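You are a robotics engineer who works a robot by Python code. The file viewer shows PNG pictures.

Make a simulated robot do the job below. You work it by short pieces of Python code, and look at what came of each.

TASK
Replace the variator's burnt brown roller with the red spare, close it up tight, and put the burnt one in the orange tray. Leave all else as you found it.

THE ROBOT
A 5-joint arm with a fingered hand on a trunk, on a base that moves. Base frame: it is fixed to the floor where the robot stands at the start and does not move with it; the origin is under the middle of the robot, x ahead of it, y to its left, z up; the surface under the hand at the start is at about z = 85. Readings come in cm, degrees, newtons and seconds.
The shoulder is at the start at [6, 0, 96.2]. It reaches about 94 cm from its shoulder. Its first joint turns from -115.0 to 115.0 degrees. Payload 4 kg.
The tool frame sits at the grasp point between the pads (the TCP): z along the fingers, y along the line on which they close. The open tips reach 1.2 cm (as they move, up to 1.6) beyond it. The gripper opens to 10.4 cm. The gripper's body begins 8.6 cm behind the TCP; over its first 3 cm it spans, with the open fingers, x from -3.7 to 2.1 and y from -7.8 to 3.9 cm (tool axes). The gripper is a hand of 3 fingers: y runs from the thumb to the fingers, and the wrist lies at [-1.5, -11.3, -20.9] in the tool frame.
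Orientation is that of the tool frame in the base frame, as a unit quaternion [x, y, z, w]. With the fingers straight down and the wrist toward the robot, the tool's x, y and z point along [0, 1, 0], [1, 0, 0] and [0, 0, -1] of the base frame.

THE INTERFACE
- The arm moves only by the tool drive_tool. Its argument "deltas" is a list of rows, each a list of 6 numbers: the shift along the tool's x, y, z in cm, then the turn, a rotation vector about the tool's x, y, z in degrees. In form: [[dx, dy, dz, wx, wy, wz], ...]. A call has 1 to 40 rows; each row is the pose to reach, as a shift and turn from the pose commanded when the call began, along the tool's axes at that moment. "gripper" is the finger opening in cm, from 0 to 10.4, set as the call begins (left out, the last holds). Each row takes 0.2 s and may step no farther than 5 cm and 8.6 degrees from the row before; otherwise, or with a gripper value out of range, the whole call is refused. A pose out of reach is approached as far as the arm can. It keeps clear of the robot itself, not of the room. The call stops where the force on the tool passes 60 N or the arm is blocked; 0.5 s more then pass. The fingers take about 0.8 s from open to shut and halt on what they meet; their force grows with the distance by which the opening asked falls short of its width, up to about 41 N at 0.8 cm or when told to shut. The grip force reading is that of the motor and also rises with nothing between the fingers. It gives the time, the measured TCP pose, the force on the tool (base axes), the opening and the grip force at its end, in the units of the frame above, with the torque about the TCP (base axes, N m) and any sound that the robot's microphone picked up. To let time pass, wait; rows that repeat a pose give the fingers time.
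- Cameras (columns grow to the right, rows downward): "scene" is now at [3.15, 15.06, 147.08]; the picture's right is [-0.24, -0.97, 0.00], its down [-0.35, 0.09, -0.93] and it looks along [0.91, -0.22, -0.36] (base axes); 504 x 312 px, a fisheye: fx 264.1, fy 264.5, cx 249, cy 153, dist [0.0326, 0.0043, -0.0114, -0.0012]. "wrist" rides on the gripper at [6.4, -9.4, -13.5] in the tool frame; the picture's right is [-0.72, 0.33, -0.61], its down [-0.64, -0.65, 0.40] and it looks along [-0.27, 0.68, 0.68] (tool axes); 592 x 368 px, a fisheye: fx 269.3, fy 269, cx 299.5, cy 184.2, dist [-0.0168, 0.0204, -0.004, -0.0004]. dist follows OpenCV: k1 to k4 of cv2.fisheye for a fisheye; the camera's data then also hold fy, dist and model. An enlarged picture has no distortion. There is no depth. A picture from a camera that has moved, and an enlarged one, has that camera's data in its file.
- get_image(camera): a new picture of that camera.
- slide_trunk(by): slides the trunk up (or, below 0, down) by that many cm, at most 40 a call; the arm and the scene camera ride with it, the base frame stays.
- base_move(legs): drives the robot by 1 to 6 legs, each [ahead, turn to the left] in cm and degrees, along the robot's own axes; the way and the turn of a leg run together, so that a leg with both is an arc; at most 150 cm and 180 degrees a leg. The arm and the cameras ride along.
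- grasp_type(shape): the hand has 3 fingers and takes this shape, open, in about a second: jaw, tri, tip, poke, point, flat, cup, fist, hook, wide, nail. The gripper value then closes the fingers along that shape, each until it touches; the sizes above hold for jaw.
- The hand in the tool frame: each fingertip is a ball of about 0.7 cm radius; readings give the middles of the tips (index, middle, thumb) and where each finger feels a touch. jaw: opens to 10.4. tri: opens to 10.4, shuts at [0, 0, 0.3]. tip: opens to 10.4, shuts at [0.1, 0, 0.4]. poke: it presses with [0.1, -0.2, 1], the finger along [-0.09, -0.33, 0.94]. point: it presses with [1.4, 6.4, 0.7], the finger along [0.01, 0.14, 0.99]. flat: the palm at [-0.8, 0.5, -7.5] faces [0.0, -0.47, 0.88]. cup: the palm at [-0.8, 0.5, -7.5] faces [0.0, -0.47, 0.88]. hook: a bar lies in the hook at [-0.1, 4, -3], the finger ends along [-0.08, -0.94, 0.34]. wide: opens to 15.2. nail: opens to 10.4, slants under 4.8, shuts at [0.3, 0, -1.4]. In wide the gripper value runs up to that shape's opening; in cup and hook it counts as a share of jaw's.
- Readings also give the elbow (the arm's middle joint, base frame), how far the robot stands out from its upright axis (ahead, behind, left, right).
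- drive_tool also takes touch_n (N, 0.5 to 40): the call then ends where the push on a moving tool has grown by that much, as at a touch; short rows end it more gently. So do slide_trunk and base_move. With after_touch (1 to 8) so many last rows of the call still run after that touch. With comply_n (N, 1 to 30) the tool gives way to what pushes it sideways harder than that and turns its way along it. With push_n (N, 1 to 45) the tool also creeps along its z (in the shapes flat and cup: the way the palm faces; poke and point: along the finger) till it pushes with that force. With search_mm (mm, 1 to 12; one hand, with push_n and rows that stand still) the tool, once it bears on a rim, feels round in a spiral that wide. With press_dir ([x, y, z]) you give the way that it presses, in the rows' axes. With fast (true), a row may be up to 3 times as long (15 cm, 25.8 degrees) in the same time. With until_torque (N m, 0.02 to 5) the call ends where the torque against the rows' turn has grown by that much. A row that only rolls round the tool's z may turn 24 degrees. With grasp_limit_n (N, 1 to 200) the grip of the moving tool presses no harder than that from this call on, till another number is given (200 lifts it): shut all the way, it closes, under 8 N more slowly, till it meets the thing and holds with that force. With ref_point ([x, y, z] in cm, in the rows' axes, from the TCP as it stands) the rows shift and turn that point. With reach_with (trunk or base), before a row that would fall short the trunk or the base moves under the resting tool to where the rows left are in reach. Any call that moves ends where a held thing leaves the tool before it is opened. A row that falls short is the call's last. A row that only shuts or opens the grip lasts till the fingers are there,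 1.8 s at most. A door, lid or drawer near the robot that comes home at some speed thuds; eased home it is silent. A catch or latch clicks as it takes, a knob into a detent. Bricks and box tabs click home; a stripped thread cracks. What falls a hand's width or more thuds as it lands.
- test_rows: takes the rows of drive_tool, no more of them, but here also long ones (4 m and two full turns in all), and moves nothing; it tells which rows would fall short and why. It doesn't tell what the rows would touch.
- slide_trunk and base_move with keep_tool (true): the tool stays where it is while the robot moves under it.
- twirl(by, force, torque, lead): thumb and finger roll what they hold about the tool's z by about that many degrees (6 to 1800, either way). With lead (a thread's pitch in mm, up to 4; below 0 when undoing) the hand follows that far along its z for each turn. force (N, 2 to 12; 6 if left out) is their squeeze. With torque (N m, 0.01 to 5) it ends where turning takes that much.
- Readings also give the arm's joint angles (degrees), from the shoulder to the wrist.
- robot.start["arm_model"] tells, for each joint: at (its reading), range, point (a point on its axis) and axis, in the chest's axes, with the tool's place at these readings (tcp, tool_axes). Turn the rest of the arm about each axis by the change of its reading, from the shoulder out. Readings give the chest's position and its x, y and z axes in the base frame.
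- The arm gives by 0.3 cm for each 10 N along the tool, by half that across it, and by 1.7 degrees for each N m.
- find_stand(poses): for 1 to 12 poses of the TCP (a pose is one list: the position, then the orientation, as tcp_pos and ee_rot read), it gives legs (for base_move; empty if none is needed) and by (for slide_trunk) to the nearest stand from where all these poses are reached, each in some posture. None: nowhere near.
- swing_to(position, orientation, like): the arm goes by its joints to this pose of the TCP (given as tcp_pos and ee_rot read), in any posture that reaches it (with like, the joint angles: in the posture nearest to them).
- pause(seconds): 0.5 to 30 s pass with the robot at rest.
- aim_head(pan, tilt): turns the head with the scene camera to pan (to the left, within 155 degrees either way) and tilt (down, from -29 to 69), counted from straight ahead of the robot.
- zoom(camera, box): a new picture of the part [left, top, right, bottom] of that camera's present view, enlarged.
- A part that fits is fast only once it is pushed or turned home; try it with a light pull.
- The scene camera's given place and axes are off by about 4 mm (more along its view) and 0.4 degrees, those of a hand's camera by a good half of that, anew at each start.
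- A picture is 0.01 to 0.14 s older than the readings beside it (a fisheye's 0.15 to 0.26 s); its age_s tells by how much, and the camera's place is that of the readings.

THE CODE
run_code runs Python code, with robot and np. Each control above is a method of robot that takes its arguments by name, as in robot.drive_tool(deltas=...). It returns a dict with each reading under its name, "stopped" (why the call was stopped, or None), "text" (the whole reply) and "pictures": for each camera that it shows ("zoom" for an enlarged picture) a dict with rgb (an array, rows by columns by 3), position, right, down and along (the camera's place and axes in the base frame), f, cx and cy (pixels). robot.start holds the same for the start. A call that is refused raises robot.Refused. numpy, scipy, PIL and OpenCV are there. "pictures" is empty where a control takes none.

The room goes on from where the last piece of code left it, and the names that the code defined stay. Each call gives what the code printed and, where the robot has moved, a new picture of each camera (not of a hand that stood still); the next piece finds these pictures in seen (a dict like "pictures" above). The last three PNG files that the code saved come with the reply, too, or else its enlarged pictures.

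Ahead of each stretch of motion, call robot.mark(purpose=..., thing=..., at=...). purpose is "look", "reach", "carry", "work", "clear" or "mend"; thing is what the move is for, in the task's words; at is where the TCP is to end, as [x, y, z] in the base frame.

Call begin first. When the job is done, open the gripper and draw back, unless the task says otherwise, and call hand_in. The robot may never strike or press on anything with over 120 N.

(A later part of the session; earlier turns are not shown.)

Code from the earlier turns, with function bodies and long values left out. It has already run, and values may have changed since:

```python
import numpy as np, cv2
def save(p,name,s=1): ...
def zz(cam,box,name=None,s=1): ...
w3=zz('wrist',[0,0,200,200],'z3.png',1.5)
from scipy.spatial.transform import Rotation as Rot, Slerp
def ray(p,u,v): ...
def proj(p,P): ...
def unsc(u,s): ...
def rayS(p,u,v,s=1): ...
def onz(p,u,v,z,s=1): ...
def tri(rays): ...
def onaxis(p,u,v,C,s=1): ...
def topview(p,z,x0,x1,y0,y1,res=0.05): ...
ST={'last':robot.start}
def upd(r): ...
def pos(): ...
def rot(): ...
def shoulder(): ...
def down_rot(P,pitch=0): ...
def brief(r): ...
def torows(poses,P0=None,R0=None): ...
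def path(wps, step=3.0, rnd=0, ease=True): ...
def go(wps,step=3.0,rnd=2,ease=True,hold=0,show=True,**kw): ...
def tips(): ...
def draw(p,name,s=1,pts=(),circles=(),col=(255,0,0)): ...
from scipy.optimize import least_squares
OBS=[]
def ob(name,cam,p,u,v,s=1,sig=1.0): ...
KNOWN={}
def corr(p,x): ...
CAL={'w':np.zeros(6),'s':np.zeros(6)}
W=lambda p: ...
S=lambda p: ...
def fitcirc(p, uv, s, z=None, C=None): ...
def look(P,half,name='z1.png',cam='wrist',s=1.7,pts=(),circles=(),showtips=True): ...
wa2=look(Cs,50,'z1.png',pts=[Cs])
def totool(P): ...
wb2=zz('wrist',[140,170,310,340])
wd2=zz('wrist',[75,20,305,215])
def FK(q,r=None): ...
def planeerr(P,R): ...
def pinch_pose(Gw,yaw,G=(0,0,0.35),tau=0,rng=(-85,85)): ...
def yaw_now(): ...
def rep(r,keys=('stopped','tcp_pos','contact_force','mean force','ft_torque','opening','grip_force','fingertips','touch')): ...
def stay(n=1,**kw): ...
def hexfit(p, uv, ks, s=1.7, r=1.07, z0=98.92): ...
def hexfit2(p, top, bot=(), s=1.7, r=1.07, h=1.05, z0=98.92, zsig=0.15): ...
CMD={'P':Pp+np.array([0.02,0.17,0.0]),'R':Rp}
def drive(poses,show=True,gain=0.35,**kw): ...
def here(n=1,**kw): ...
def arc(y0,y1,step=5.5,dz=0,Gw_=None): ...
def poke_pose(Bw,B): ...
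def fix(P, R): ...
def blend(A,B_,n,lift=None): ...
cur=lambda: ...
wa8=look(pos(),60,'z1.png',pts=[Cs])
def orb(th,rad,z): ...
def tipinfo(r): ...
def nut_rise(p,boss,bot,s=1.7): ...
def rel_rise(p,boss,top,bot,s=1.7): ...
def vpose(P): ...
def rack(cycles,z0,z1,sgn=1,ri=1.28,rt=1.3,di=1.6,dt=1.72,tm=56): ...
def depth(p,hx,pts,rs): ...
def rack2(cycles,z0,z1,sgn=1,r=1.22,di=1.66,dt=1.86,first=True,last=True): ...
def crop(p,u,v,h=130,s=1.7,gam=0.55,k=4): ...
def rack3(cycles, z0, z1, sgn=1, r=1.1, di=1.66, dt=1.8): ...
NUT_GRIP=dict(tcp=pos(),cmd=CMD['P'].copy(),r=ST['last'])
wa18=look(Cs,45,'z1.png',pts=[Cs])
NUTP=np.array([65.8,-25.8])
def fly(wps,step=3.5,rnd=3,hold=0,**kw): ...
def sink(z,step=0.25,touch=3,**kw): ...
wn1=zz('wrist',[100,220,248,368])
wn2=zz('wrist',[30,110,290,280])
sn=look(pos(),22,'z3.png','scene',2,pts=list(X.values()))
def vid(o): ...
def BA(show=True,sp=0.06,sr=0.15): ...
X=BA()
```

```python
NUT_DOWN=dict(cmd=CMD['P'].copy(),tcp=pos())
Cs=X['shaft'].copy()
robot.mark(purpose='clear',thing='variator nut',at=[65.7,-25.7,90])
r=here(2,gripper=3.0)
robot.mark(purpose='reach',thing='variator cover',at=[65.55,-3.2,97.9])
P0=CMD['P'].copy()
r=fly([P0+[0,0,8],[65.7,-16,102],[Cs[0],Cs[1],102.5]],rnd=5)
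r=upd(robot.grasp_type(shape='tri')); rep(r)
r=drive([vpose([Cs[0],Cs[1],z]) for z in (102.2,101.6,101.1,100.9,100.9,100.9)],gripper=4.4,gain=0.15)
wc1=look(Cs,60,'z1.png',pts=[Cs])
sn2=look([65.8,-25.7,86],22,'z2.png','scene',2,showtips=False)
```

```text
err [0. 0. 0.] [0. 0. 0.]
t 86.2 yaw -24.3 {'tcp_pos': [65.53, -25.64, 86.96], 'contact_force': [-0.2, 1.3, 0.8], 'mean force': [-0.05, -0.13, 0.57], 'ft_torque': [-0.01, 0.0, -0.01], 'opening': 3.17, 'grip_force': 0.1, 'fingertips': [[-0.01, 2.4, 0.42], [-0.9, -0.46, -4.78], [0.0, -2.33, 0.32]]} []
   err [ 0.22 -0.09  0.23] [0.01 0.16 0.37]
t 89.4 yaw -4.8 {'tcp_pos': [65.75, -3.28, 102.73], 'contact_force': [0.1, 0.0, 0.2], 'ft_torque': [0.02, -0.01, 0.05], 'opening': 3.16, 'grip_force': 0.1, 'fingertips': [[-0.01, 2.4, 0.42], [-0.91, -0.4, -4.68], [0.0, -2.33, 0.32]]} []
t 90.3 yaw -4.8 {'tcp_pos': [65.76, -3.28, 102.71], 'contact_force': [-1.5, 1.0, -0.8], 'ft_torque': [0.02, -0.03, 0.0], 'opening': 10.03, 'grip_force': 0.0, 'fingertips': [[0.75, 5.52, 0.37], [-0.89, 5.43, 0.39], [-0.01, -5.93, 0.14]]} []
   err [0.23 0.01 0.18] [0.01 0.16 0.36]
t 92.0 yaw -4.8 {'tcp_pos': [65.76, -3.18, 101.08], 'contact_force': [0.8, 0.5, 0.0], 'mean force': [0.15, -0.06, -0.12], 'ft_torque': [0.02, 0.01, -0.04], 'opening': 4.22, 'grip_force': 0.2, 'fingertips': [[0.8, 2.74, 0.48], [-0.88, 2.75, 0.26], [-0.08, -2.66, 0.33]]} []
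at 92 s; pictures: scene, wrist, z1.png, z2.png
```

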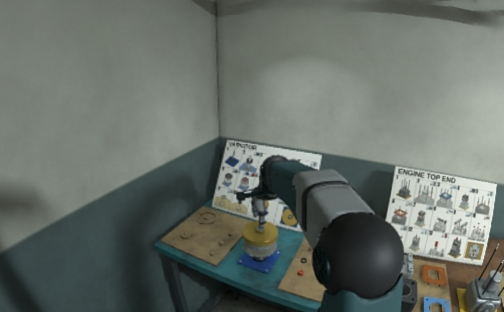

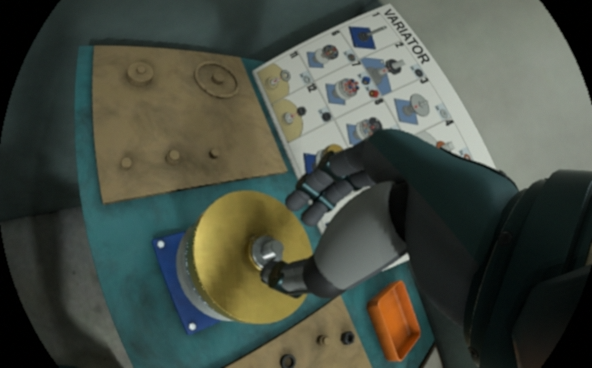

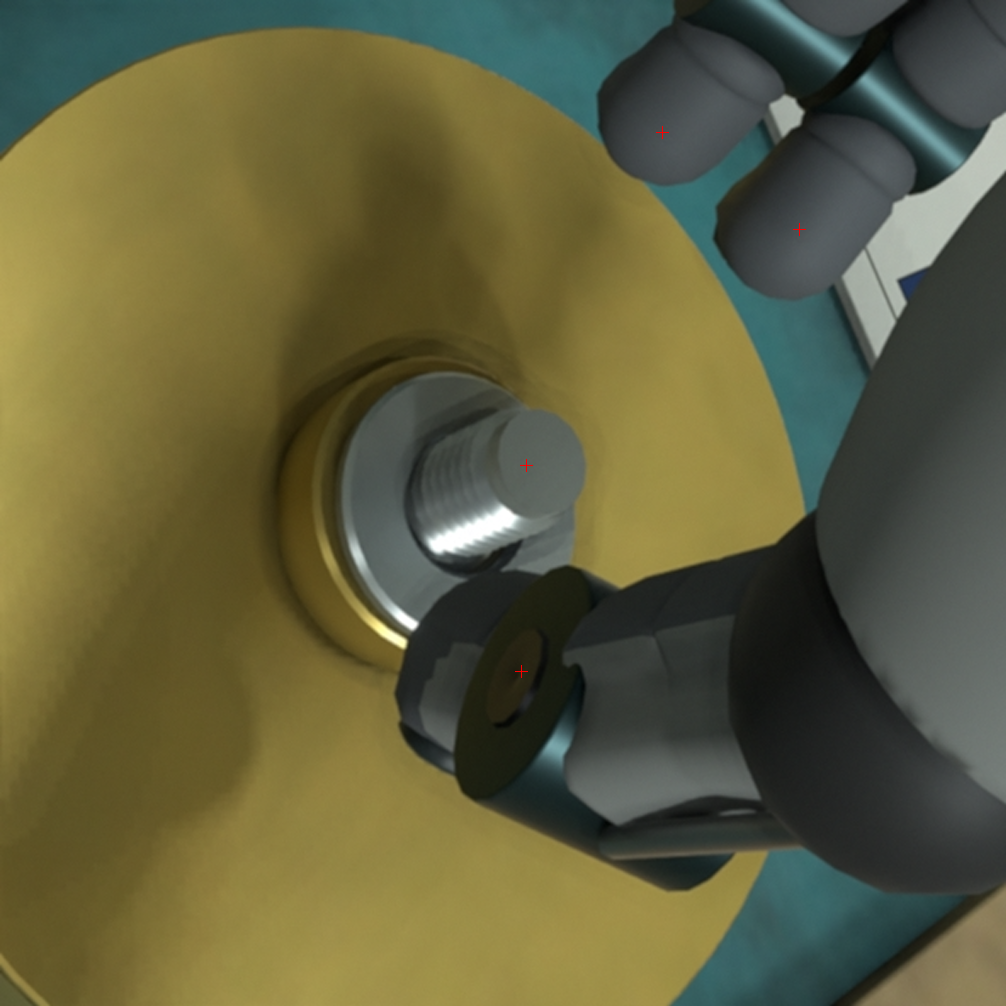

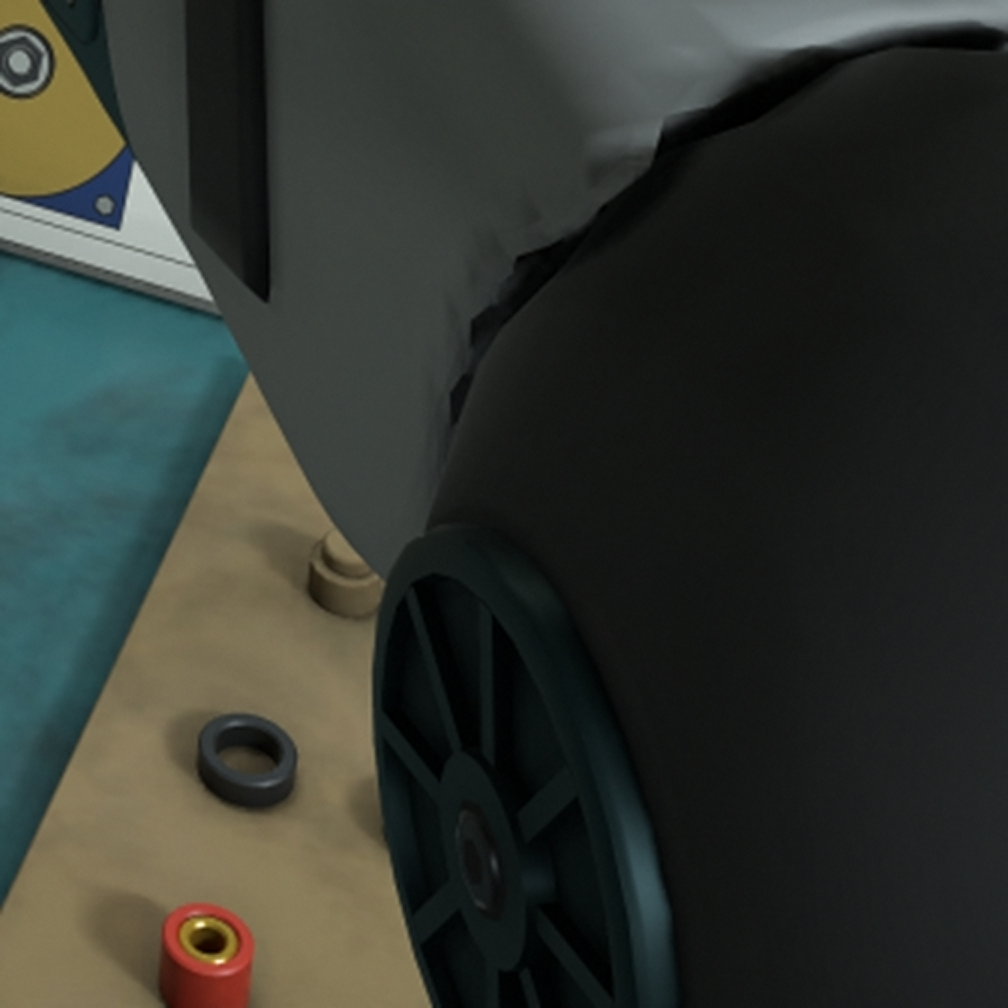

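```python
def drive(poses,show=True,gain=0.15,**kw):
    start=cur()
    r=upd(robot.drive_tool(deltas=torows(poses,CMD['P'],CMD['R']),**kw))
    P,R=poses[-1]
    if kw.get('push_n') or kw.get('comply_n'):
        CMD['P'],CMD['R']=pos(),fix(pos(),rot())[1]
    elif r['stopped']:
        import re
        m=re.search(r'row (\d+)',r['stopped']); k=int(m.group(1)) if m else len(poses)
        seq=[start]+list(poses[:k]); best=None
        for (Pa,Ra),(Pb,Rb) in zip(seq[:-1],seq[1:]):
            for t in np.linspace(0,1,21):
                Pm=Pa+(Pb-Pa)*t; Rm=Ra*Rot.from_rotvec((Ra.inv()*Rb).as_rotvec()*t)
                d=np.linalg.norm(Pm-pos())**2+(15*(Rm.inv()*rot()).magnitude())**2
                if best is None or d<best[0]: best=(d,Pm,Rm)
        CMD['P'],CMD['R']=best[1],best[2]
        if show: print('   cmd',CMD['P'])
    else:
        e=pos()-P; er=(R.inv()*rot()).as_rotvec()
        g=gain if np.linalg.norm(r['contact_force'])<3.5 else 0
        CMD['P']=P+g*e; CMD['R']=R*Rot.from_rotvec(g*er)
        if show: print('   err',e,np.degrees(er))
    if show: rep(r)
    return r
CMD['P']=CMD['P']+[0.14,-0.03,0.08]; CMD['R']=CMD['R']*Rot.from_rotvec([0,0.1,0.22],degrees=True)
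print(onz(W(wc1),541,464,99.17,1.7))
AXC=np.array([65.55,-3.27])
Pg=np.array([65.44,-3.23])
r=drive([vpose([*Pg,z]) for z in (100.4,99.6,99.0,98.7,98.5,98.35,98.2,98.05,97.9,97.75,97.6)],touch_n=3)
wc2=look(Cs-[0,0,1],60,'z1.png',pts=[Cs])
```

```text
[65.62 -3.33 99.17]
   cmd [65.44 -3.23 98.05]
t 95.0 yaw -4.8 {'stopped': "stopped in row 11: the force on the tool changed by as much as was asked; the commanded pose now lies on the row's line, as far along as the tool got", 'tcp_pos': [65.61, -3.18, 98.05], 'contact_force': [0.2, -0.2, 0.3], 'ft_torque': [0.03, 0.02, 0.03], 'opening': 4.44, 'grip_force': 0.1, 'fingertips': [[0.86, 2.87, 0.37], [-0.91, 2.94, 0.49], [0.01, -3.0, 0.25]], 'touch': [None, [-1.27, 2.85, 1.23], [0.4, -3.43, 1.18]]} []
at 95 s; pictures: scene, wrist, z1.png
```

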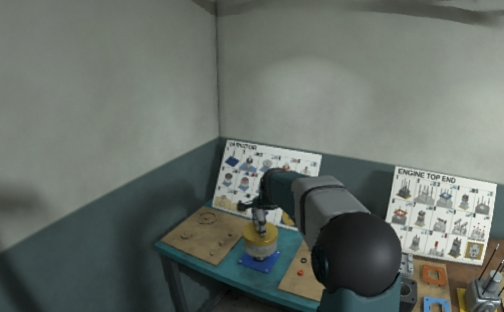

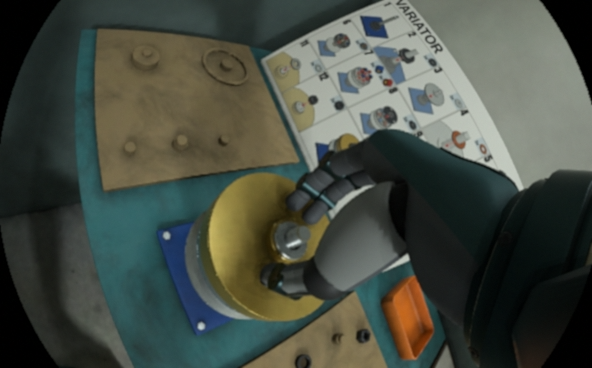

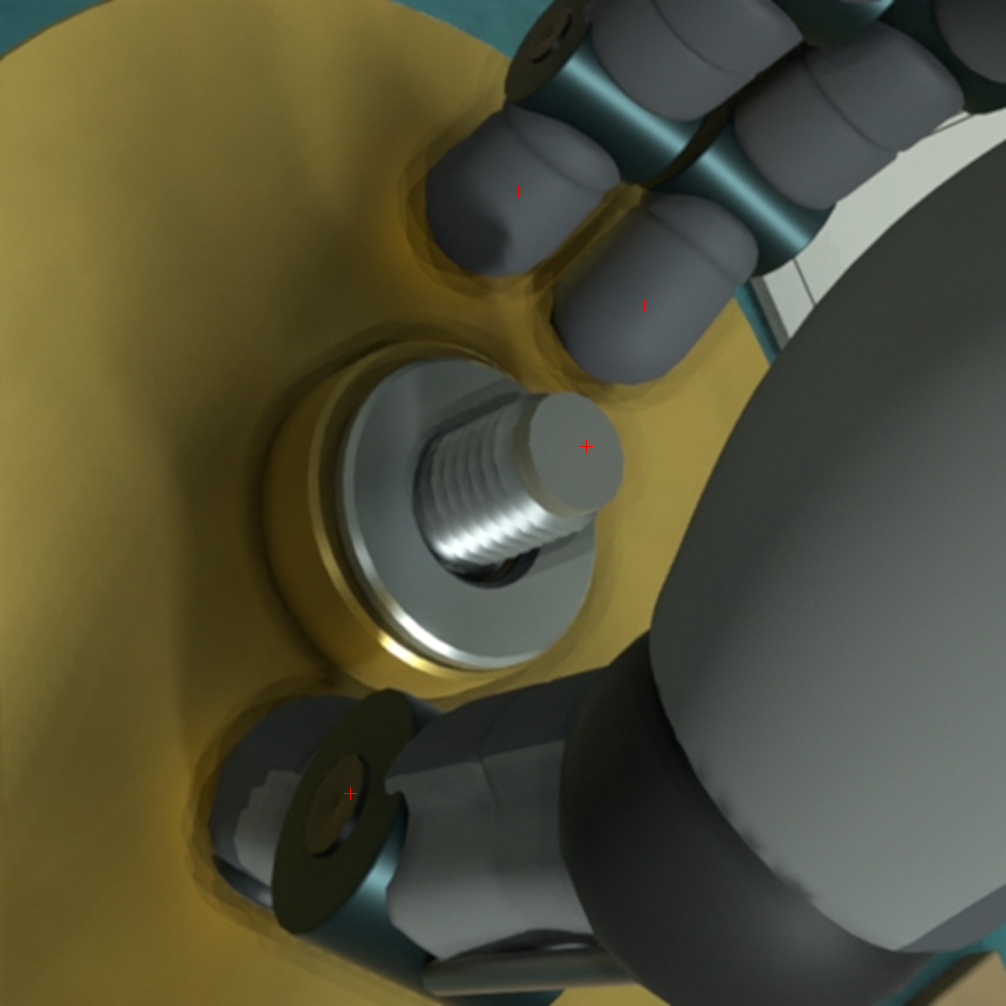

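```python
r=here(3,gripper=0,grasp_limit_n=16)
COV_GRIP=dict(tcp=pos(),cmd=CMD['P'].copy(),r=ST['last'])
wc3=look(Cs-[0,0,1],60,'z1.png',pts=[Cs])
robot.mark(purpose='carry',thing='variator cover',at=[56,-33,88.5])
P0=CMD['P'].copy()
r=drive([vpose(P0+[0,0,dz]) for dz in (0.15,0.35,0.6,0.9,1.2,1.2,1.2)],touch_n=8)
wc4=look(Cs-[0,0,.3],60,'z2.png',pts=[Cs])
sc4=look(Cs-[0,0,3],25,'z3.png','scene',2,showtips=False)
```

```text
err [0.15 0.07 0.04] [0.08 0.08 0.32]
t 96.1 yaw -4.8 {'tcp_pos': [65.59, -3.16, 98.09], 'contact_force': [-0.8, 0.2, 2.3], 'mean force': [-0.42, 0.19, 1.09], 'ft_torque': [0.02, 0.0, -0.01], 'opening': 2.32, 'grip_force': 1.0, 'fingertips': [[0.87, 1.79, 0.45], [-0.88, 1.8, 0.4], [-0.03, -2.12, 0.39]], 'touch': [[0.51, 1.15, 0.37], [-0.8, 1.18, 0.36], [0.13, -1.99, 0.79]]} []
   err [ 0.03 -0.01 -0.05] [0.08 0.08 0.32]
t 97.6 yaw -4.8 {'tcp_pos': [65.47, -3.24, 99.2], 'contact_force': [-0.3, 0.8, 0.3], 'mean force': [-0.39, 0.67, 0.16], 'ft_torque': [-0.02, 0.01, 0.02], 'opening': 1.82, 'grip_force': 15.8, 'fingertips': [[0.9, 1.27, 0.22], [-0.78, 1.48, 0.31], [0.08, -1.62, 0.17]], 'touch': [[0.69, 0.98, 0.33], [-0.76, 1.23, 0.27], [-0.02, -1.15, 0.24]]} []
at 98 s; pictures: scene, wrist, z1.png, z2.png, z3.png
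```

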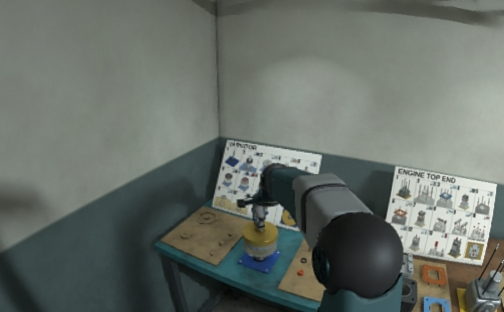

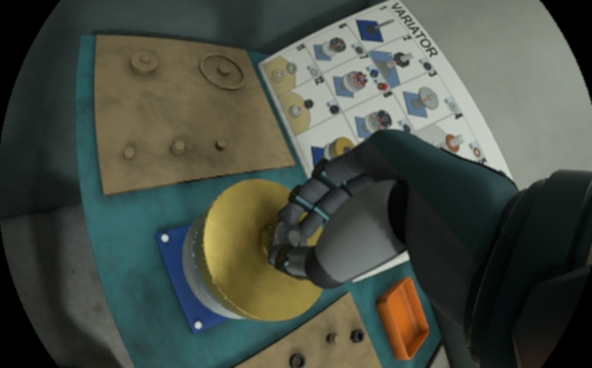

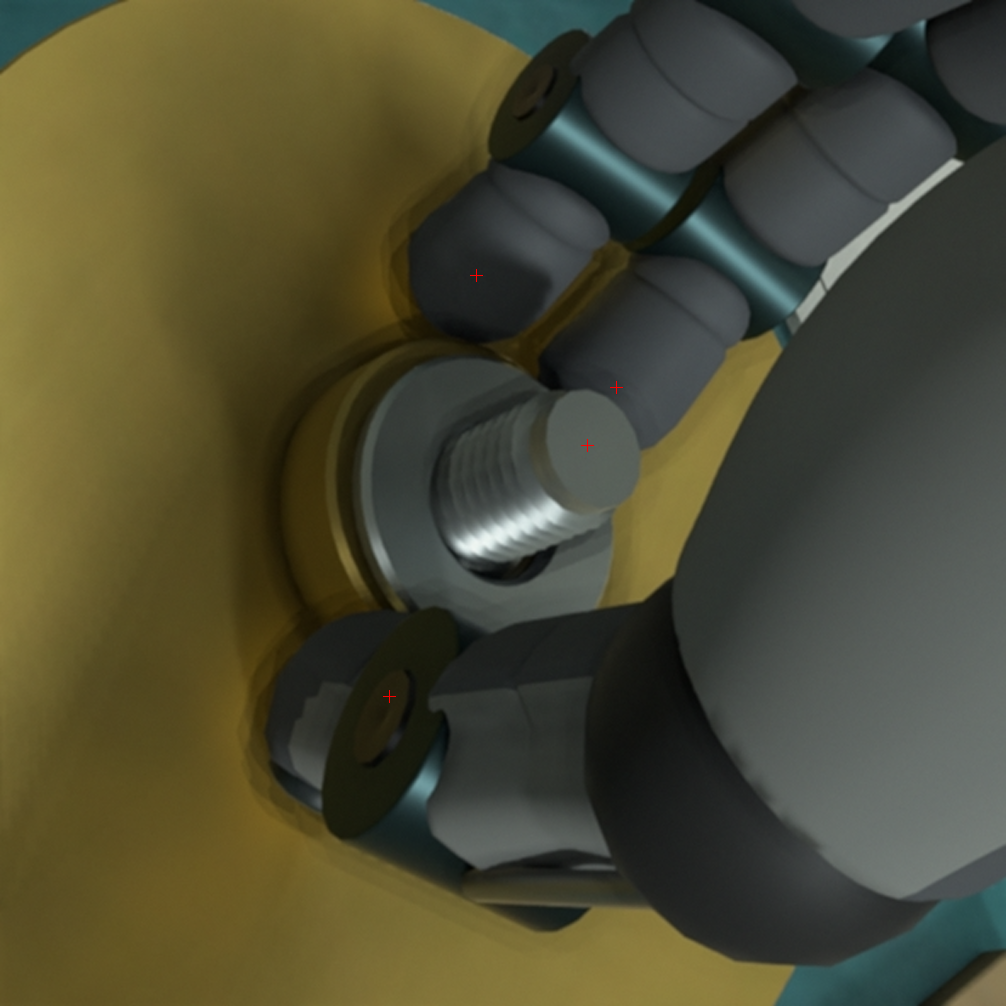

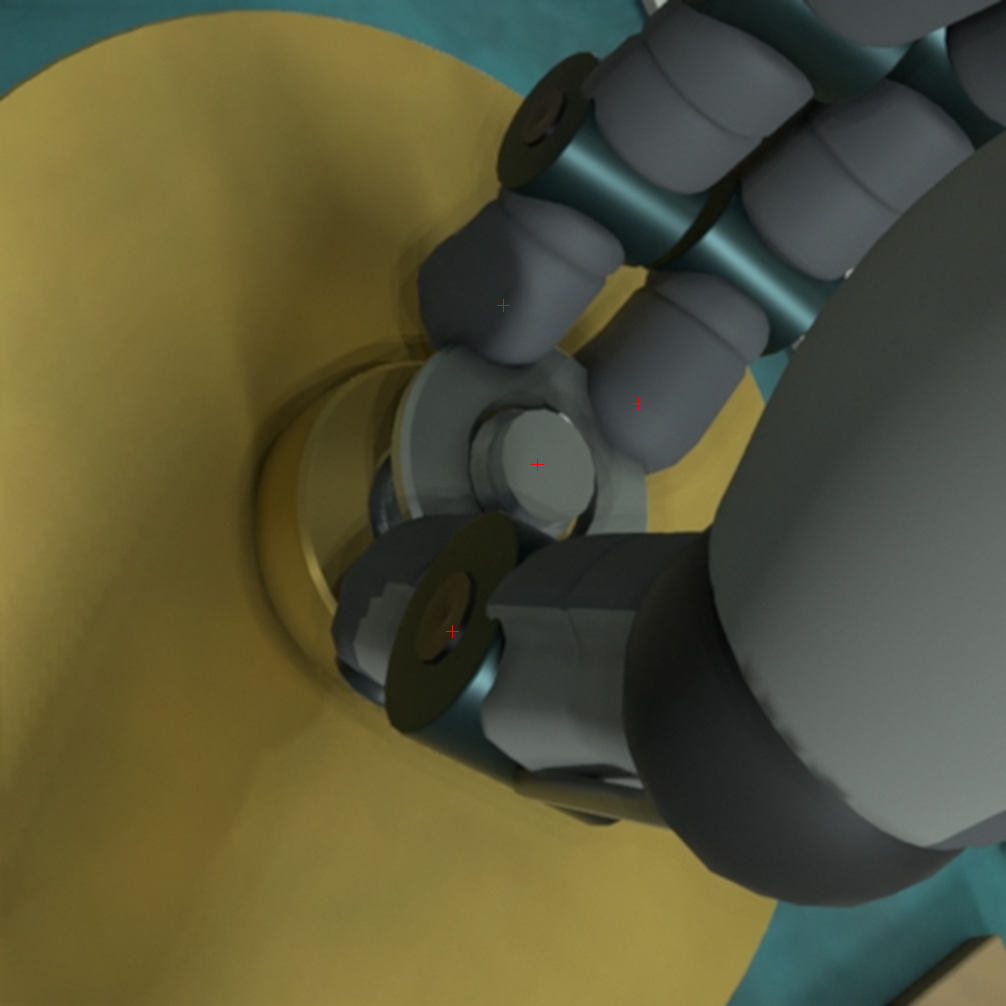

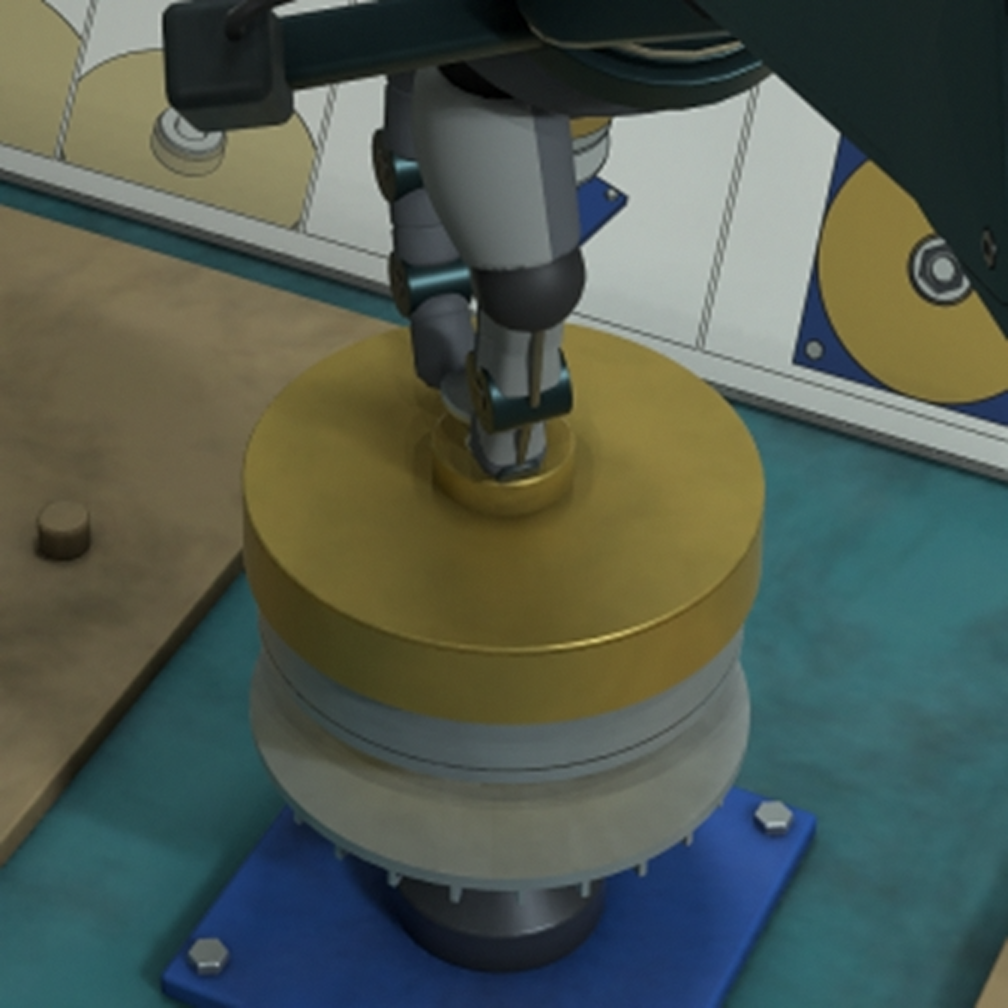

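```python
CTS=[]
def addct(p):
    R=rot(); CTS.append((R.inv().apply(np.array(p['position'])-pos()),R.inv().apply([p['right'],p['down'],p['along']])))
CTS=[(np.array([6.45,-9.4,-13.53]),np.array([[-0.718,0.3254,-0.6153],[-0.6411,-0.6533,0.4026],[-0.2711,0.6837,0.6776]])),
     (np.array([6.35,-9.62,-13.42]),np.array([[-0.7193,0.3274,-0.6127],[-0.6414,-0.6515,0.405],[-0.2665,0.6844,0.6787]])),
     (np.array([6.36,-9.62,-13.43]),np.array([[-0.7196,0.3243,-0.6141],[-0.6394,-0.6543,0.4038],[-0.271,0.6832,0.6781]]))]
addct(wc4); print(CTS[-1][0])
for d_,p_ in ((COV_GRIP,wc3),(NUT_GRIP,wa18)):
    R=Rot.from_quat(d_['r']['ee_rot']); CTS.append((R.inv().apply(np.array(p_['position'])-d_['tcp']),R.inv().apply([p_['right'],p_['down'],p_['along']]))); print(CTS[-1][0])
CTP=np.array([6.42,-9.42,-13.5])
def CT():
    M=np.mean([c[1] for c in CTS],0); u,_,vt=np.linalg.svd(M); return CTP,u@vt
def TW(p):
    P,M=CT(); q=dict(p); q['position']=P; q['right'],q['down'],q['along']=M; return corr(q,CAL['w'])
def CW(p,pose=None):
    # picture placed by the commanded tool pose
    P,R=pose or cur(); q=TW(p); q['position']=P+R.apply(q['position'])
    for k in ('right','down','along'): q[k]=R.apply(q[k])
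    return q
print(np.mean([c[0] for c in CTS],0))
for z in (0.0,0.2,0.4):
    print(z,'hole',fitcirc(TW(wc4),[(471,455),(490,418),(530,405),(570,415),(597,480),(590,520)],1.7,z=z),'outer',fitcirc(TW(wc4),[(445,348),(410,400),(403,460),(420,515),(646,480),(646,520)],1.7,z=z))
print('shaft top',onz(TW(wc4),549,470,pos()[2]-99.17,1.7))
```

```text
[  6.3   -9.49 -13.45]
[  6.29  -9.67 -13.51]
[  6.3   -9.55 -13.59]
[  6.34  -9.56 -13.49]
0.0 hole (array([0.1 , 0.06, 0.66]), np.float64(0.053)) outer (array([0.18, 0.06, 1.28]), np.float64(0.021))
0.2 hole (array([0.  , 0.2 , 0.67]), np.float64(0.054)) outer (array([0.08, 0.2 , 1.3 ]), np.float64(0.022))
0.4 hole (array([-0.1 ,  0.34,  0.68]), np.float64(0.054)) outer (array([-0.02,  0.34,  1.32]), np.float64(0.022))
shaft top [-0.    0.2   0.03]
at 98 s; pictures: none, as the robot has not moved
```

```python
WO=np.array([0.03,0.2,0.0])
def tcp_for(Pw,off):
    P=np.array(Pw,float)
    for _ in range(3): P=np.array(Pw,float)-down_rot(P).apply([off[0],off[1],0])
    return P
T=tcp_for([*X['pegS'][:2],87.9],WO)
robot.mark(purpose='carry',thing='variator washer',at=[float(T[0]),float(T[1]),87.0])
P0=CMD['P'].copy()
r=fly([P0+[0,0,2.6],[64.5,-14,100.5],T+[0,0,6],T],rnd=4,hold=2)
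ww=look(pos(),45,'z1.png',pts=[X['pegS']])
```

```text
err [ 0.25 -0.04  0.05] [ 0.19 -0.28 -0.21]
t 100.5 yaw -21.0 {'tcp_pos': [63.96, -21.0, 87.95], 'contact_force': [0.4, -0.4, -0.3], 'mean force': [0.25, 0.29, -0.26], 'ft_torque': [0.04, 0.05, 0.0], 'opening': 1.78, 'grip_force': 16.6, 'fingertips': [[0.9, 1.27, 0.22], [-0.77, 1.62, 0.45], [0.08, -1.62, 0.17]], 'touch': [[0.7, 0.93, 0.27], [-0.74, 1.22, 0.35], [0.06, -1.18, 0.22]]} []
at 101 s; pictures: scene, wrist, z1.png
```

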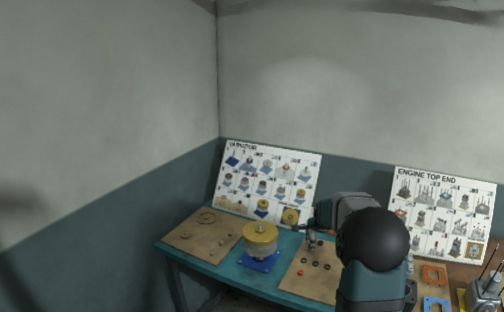

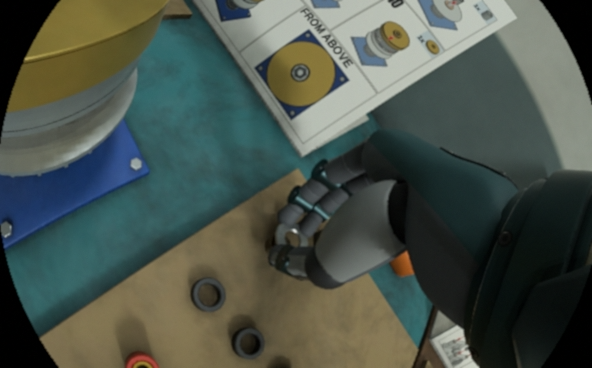

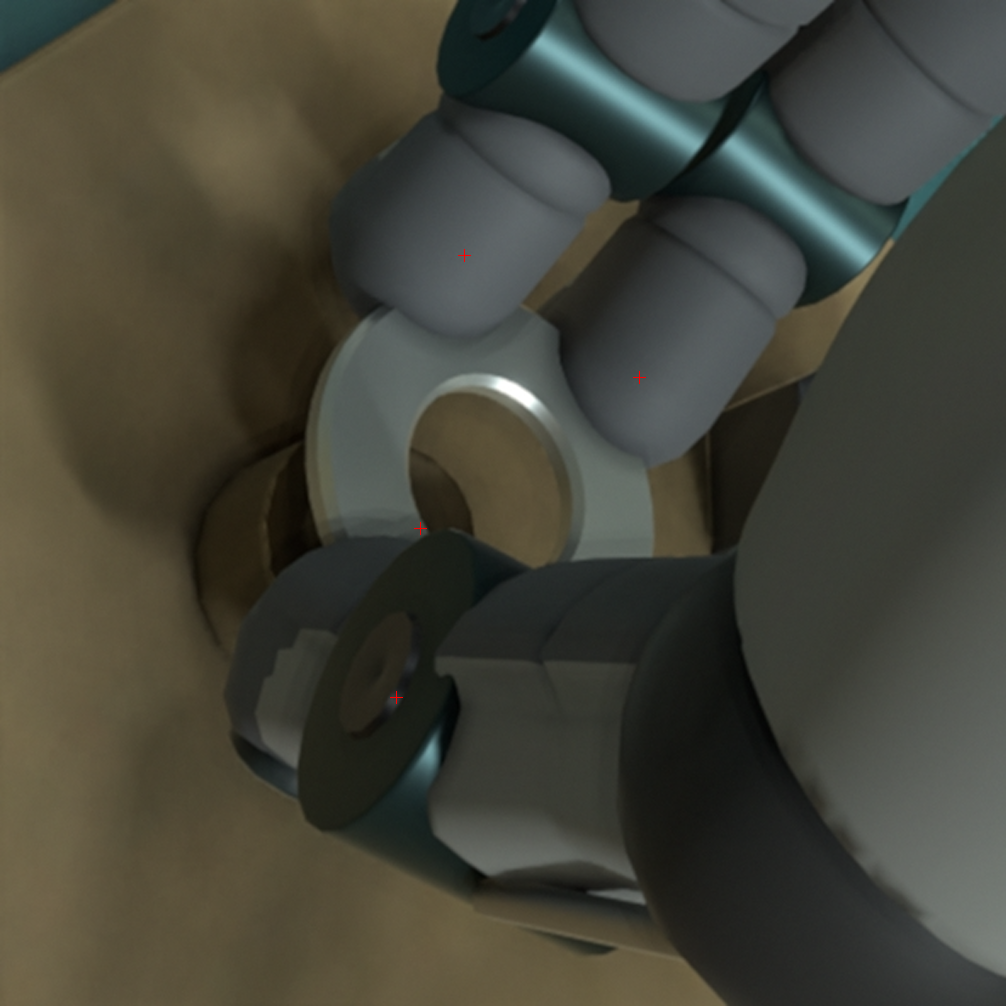

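```python
def fitc(p,uv,z,r,s=1.7,c0=None):
    Q=np.array([onz(p,u,v,z,s) for u,v in uv])[:,:2]
    o=least_squares(lambda c: np.linalg.norm(Q-c,axis=1)-r, c0 if c0 is not None else Q.mean(0))
    return o.x,np.abs(o.fun).max().round(3)
Pp=X['pegS']
print('pin top',fitcirc(W(wn1),[(915,99),(944,115),(951,143),(935,172),(905,181),(880,165),(875,135),(890,108)],1.7,z=Pp[2]))
print('ped top',fitcirc(W(wn1),[(900,91),(862,108),(845,145),(855,183),(890,201),(930,192)],1.7,C=Pp))
print('ped base',fitcirc(W(wn1),[(835,130),(823,165),(835,200),(870,217),(905,208)],1.7,C=Pp))
for dz in (-0.15,0,0.15):
    print(dz,'pin',fitc(TW(ww),[(410,450),(445,468),(465,497),(473,532)],0.85+dz,0.5,c0=[0,0]),'base',fitc(TW(ww),[(240,470),(205,520),(198,580),(220,645)],2.2+dz,0.77,c0=[0,0]))
for z in (0.1,0.2,0.3): print(z,fitcirc(TW(ww),[(385,308),(340,360),(318,440),(328,520),(648,470),(654,545)],1.7,z=z),fitcirc(TW(ww),[(407,460),(425,400),(480,373),(545,405),(583,480),(575,555)],1.7,z=z))
```

```text
pin top (array([ 63.83, -21.04,   0.57]), np.float64(0.025))
ped top (array([86.39,  0.78]), np.float64(0.086))
ped base (array([85.84,  0.88]), np.float64(0.141))
-0.15 pin (array([ 0.19, -0.17]), np.float64(0.005)) base (array([ 0.19, -0.17]), np.float64(0.017))
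0 pin (array([ 0.12, -0.07]), np.float64(0.004)) base (array([ 0.14, -0.08]), np.float64(0.019))
0.15 pin (array([0.05, 0.04]), np.float64(0.003)) base (array([0.08, 0.  ]), np.float64(0.021))
0.1 (array([0.06, 0.05, 1.32]), np.float64(0.008)) (array([0.04, 0.09, 0.71]), np.float64(0.005))
0.2 (array([0.01, 0.12, 1.33]), np.float64(0.008)) (array([-0.01,  0.16,  0.71]), np.float64(0.005))
0.3 (array([-0.04,  0.19,  1.34]), np.float64(0.008)) (array([-0.06,  0.23,  0.72]), np.float64(0.005))
at 101 s; pictures: none, as the robot has not moved
```

```python
def tshift(dx,dy): return CMD['P']+CMD['R'].apply([dx,dy,0])
T=tshift(0.11,-0.22)
r=drive([vpose([T[0],T[1],z]) for z in (87.85,87.75,87.6,87.45,87.3,87.15,87.0,86.9,86.8,86.8)],touch_n=2.5)
ww2=look(pos(),45,'z1.png',showtips=False)
```

```text
cmd [ 63.58 -20.78  87.18]
t 102.6 yaw -21.0 {'stopped': "stopped in row 8: the force on the tool changed by as much as was asked; the commanded pose now lies on the row's line, as far along as the tool got", 'tcp_pos': [63.62, -20.86, 87.18], 'contact_force': [0.7, 0.9, 0.7], 'ft_torque': [-0.03, 0.0, 0.01], 'opening': 1.78, 'grip_force': 15.7, 'fingertips': [[0.9, 1.27, 0.22], [-0.77, 1.62, 0.45], [0.08, -1.62, 0.17]], 'touch': [[0.69, 1.09, 0.31], [-0.78, 1.22, 0.34], [0.02, -1.25, 0.14]]} []
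at 103 s; pictures: scene, wrist, z1.png
```

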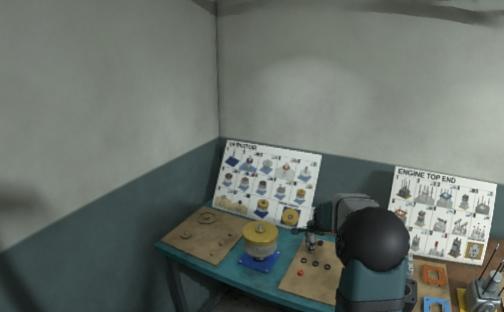

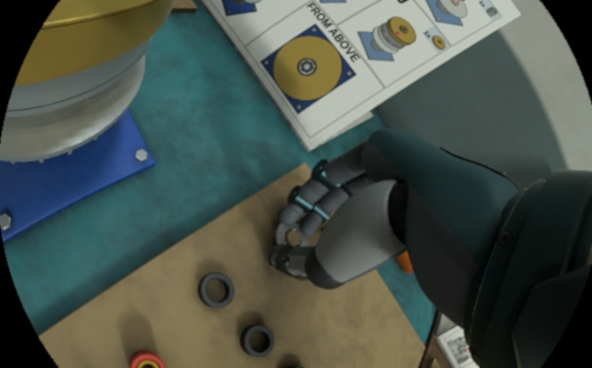

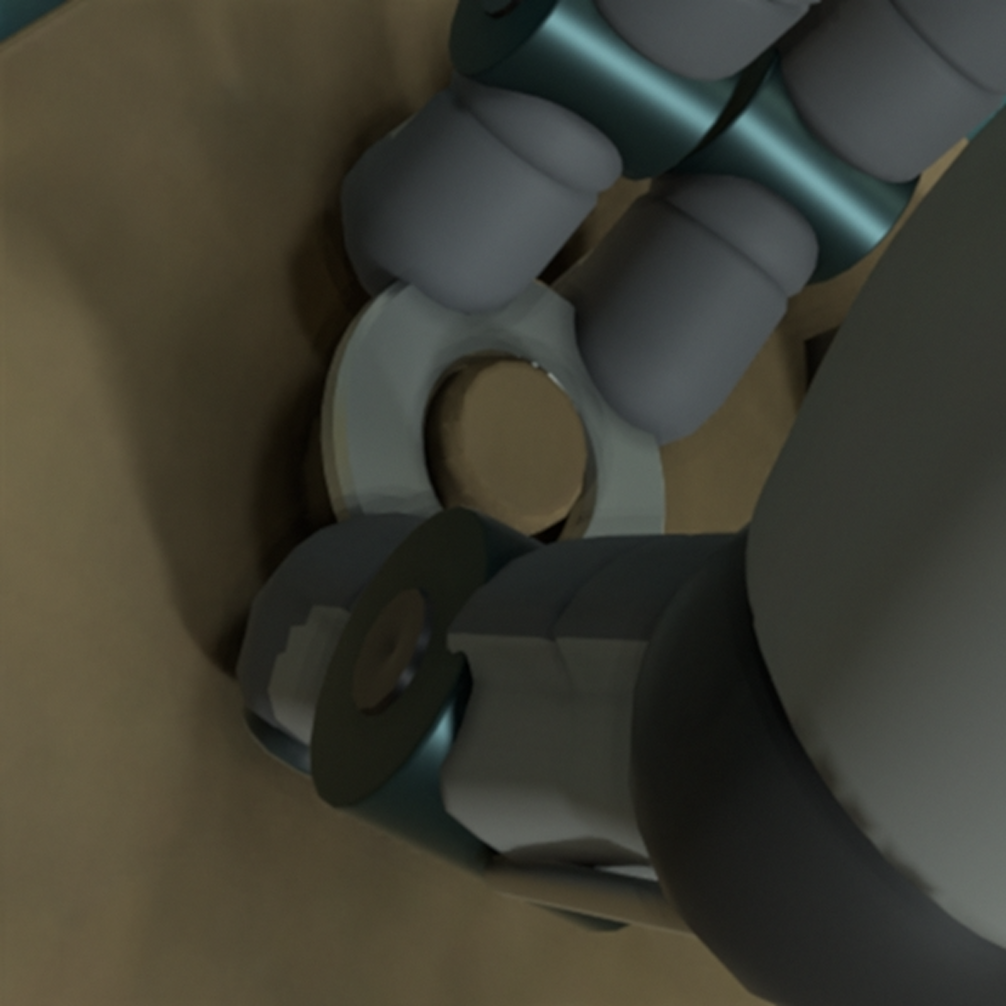

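```python
WASH_DOWN=dict(cmd=CMD['P'].copy(),tcp=pos())
robot.mark(purpose='clear',thing='variator washer',at=[63.6,-20.8,91])
r=here(2,gripper=3.5)
ww3=look(pos(),45,'z1.png',showtips=False)
robot.mark(purpose='reach',thing='variator cover',at=[65.42,-3.23,98.05])
P0=CMD['P'].copy()
r=fly([P0+[0,0,9],[64.6,-13,102],[65.42,-3.23,102],[65.42,-3.23,98.7]],rnd=4,gripper=4.2)
r=sink(97.6,0.15,2.5)
def grip(limit,n=2,maxwait=4):
    r=here(n,gripper=0,grasp_limit_n=limit)
    for _ in range(maxwait):
        if r['grip_force']>0.8*limit: break
        r=here(2)
    return r
r=grip(16,5)
wc5=look(pos(),60,'z2.png')
```

```text
err [ 0.02 -0.1  -0.02] [ 0.19 -0.28 -0.1 ]
t 104.0 yaw -21.0 {'tcp_pos': [63.6, -20.88, 87.16], 'contact_force': [0.3, 0.2, 0.9], 'mean force': [0.48, 0.2, 0.44], 'ft_torque': [-0.01, 0.01, -0.03], 'opening': 3.49, 'grip_force': 0.0, 'fingertips': [[0.96, 2.52, 0.47], [-0.76, 2.45, 0.47], [0.02, -2.58, 0.28]]} []
   err [ 0.1  -0.07  0.06] [-0.25 -0.07  0.01]
t 107.0 yaw -4.5 {'tcp_pos': [65.52, -3.3, 98.76], 'contact_force': [-0.6, -0.8, 0.3], 'ft_torque': [0.01, 0.01, 0.02], 'opening': 4.14, 'grip_force': 0.0, 'fingertips': [[0.88, 2.79, 0.32], [-0.76, 2.78, 0.41], [-0.11, -2.89, 0.35]]} []
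   cmd [65.44 -3.24 98.04]
t 109.0 yaw -4.5 {'stopped': "stopped in row 7: the force on the tool changed by as much as was asked; the commanded pose now lies on the row's line, as far along as the tool got", 'tcp_pos': [65.48, -3.27, 98.04], 'contact_force': [-1.0, 0.2, 0.5], 'ft_torque': [-0.02, 0.05, 0.0], 'opening': 4.24, 'grip_force': 0.0, 'fingertips': [[0.88, 2.79, 0.32], [-0.76, 2.78, 0.41], [-0.11, -2.89, 0.35]], 'touch': [None, None, [0.4, -3.32, 1.13]]} []
   err [0.03 0.   0.02] [-0.25 -0.07 -0.  ]
t 110.5 yaw -4.5 {'tcp_pos': [65.47, -3.24, 98.06], 'contact_force': [0.9, 0.8, 0.5], 'mean force': [-0.11, -0.08, 1.37], 'ft_torque': [0.04, 0.06, 0.02], 'opening': 2.2, 'grip_force': 10.7, 'fingertips': [[0.91, 1.58, 0.43], [-0.87, 1.73, 0.35], [0.11, -2.02, 0.28]], 'touch': [[0.71, 1.23, 0.39], [-0.79, 1.2, 0.46], [0.02, -1.57, 0.48]]} []
   err [ 0.05 -0.01  0.01] [-0.25 -0.07 -0.  ]
t 111.0 yaw -4.5 {'tcp_pos': [65.48, -3.25, 98.05], 'contact_force': [0.6, 0.3, 1.6], 'mean force': [-0.2, 0.35, 1.13], 'ft_torque': [0.04, 0.03, -0.03], 'opening': 2.16, 'grip_force': 11.0, 'fingertips': [[0.91, 1.58, 0.43], [-0.88, 1.71, 0.42], [0.11, -1.91, 0.29]], 'touch': [[0.57, 1.06, 0.35], [-0.73, 1.2, 0.37], [0.0, -1.58, 0.4]]} []
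   err [ 0.05 -0.02  0.01] [-0.25 -0.07 -0.  ]
t 111.5 yaw -4.5 {'tcp_pos': [65.48, -3.26, 98.05], 'contact_force': [-0.6, -0.2, 0.5], 'mean force': [-0.22, 0.58, 0.54], 'ft_torque': [0.03, 0.0, -0.02], 'opening': 2.16, 'grip_force': 11.6, 'fingertips': [[0.91, 1.58, 0.43], [-0.88, 1.71, 0.42], [0.11, -1.91, 0.29]], 'touch': [[0.63, 1.0, 0.37], [-0.7, 1.19, 0.35], [-0.05, -1.57, 0.46]]} []
   err [ 0.05 -0.01  0.01] [-0.25 -0.07 -0.  ]
t 112.0 yaw -4.5 {'tcp_pos': [65.48, -3.25, 98.05], 'contact_force': [0.0, 1.3, 0.5], 'mean force': [-0.84, 0.3, 0.92], 'ft_torque': [-0.01, 0.04, 0.0], 'opening': 2.16, 'grip_force': 11.3, 'fingertips': [[0.91, 1.58, 0.43], [-0.88, 1.71, 0.42], [0.11, -1.91, 0.29]], 'touch': [[0.53, 1.1, 0.44], [-0.69, 1.2, 0.45], [-0.06, -1.46, 0.45]]} []
   err [ 0.05 -0.02  0.01] [-0.25 -0.07 -0.  ]
t 112.5 yaw -4.5 {'tcp_pos': [65.48, -3.26, 98.05], 'contact_force': [-0.3, 1.2, 1.5], 'mean force': [-0.42, 0.37, 0.45], 'ft_torque': [0.01, 0.02, -0.01], 'opening': 2.16, 'grip_force': 11.2, 'fingertips': [[0.91, 1.58, 0.43], [-0.88, 1.71, 0.42], [0.11, -1.91, 0.29]], 'touch': [[0.63, 1.12, 0.42], [-0.7, 1.25, 0.38], [0.01, -1.53, 0.42]]} []
at 113 s; pictures: scene, wrist, z1.png, z2.png
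```

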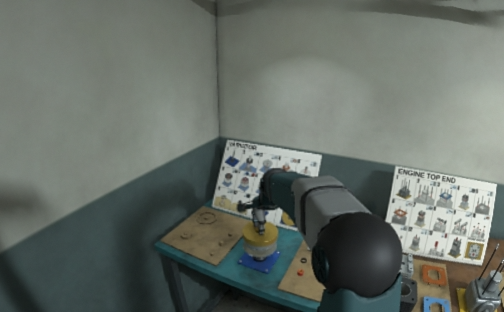

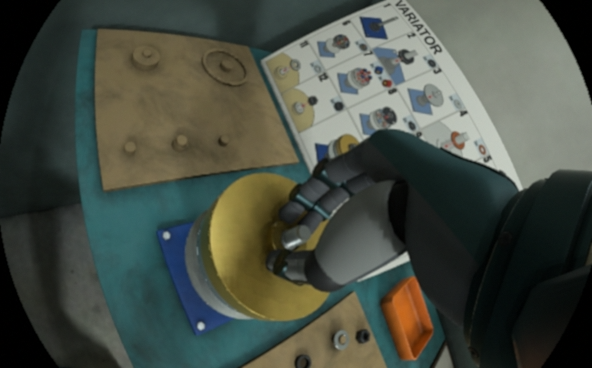

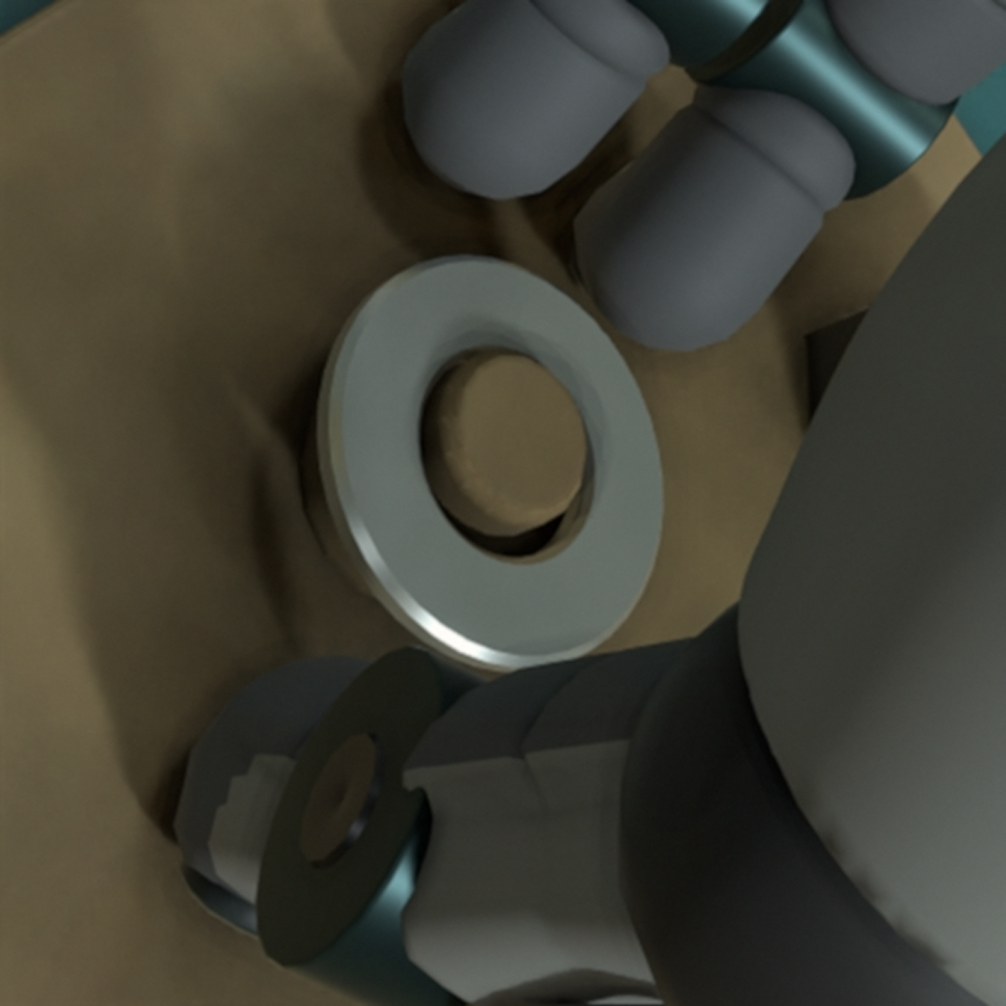

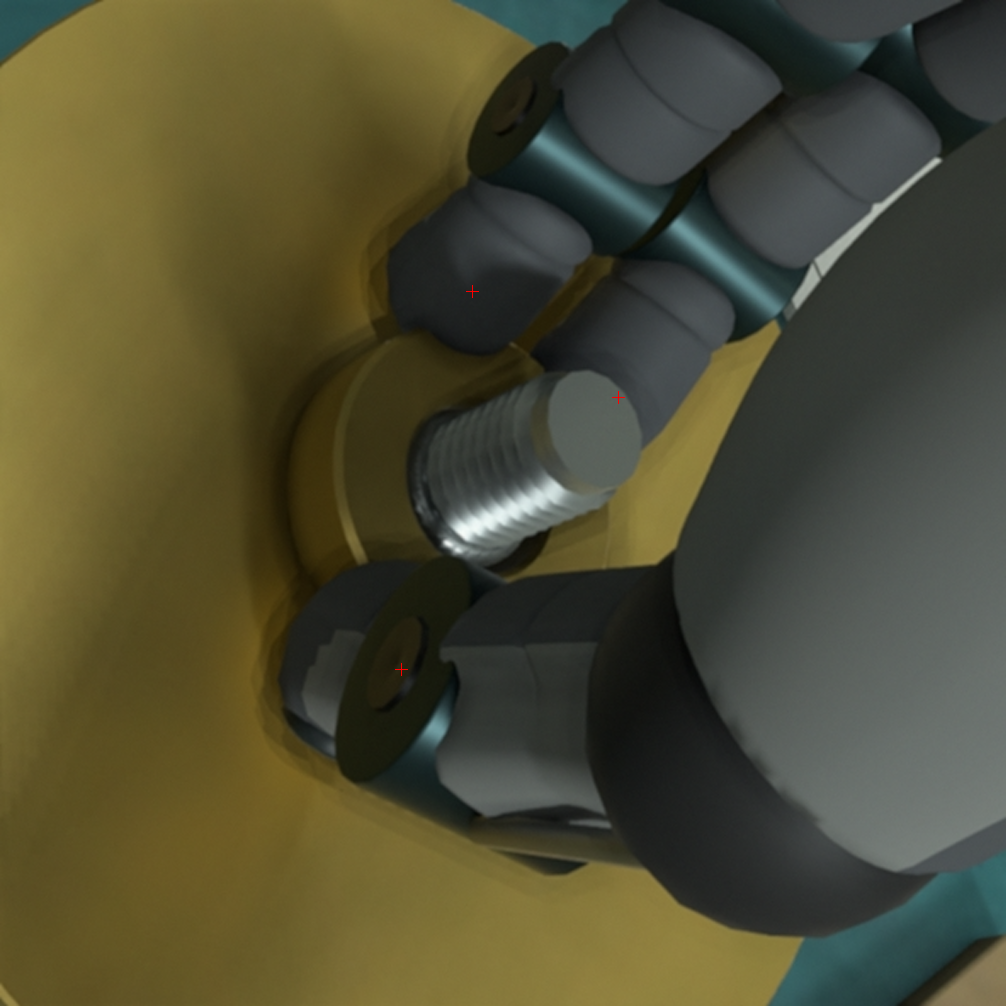

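```python
COV_GRIP=dict(tcp=pos(),cmd=CMD['P'].copy(),r=ST['last'])
robot.mark(purpose='carry',thing='variator cover',at=[56,-33,88.5])
P0=CMD['P'].copy()
r=drive([vpose(P0+[0,0,dz]) for dz in (0.1,0.25,0.45,0.7,0.9,0.9,0.9)],touch_n=8)
wc6=look(pos(),60,'z2.png')
sc6=look(Cs-[0,0,3],25,'z3.png','scene',2,showtips=False)
```

```text
err [ 0.16  0.06 -0.09] [-0.25 -0.07 -0.01]
t 114.1 yaw -4.5 {'tcp_pos': [65.59, -3.18, 98.85], 'contact_force': [-0.8, -0.1, -0.5], 'mean force': [-0.45, -0.24, -1.53], 'ft_torque': [0.01, -0.01, -0.05], 'opening': 1.72, 'grip_force': 11.4, 'fingertips': [[0.79, 1.25, 0.27], [-0.91, 1.56, 0.43], [0.07, -1.44, 0.21]], 'touch': [[0.35, 1.15, 1.06], [-0.43, 1.31, 1.08], [-0.16, -1.47, 1.04]]} []
at 114 s; pictures: scene, wrist, z2.png, z3.png
```

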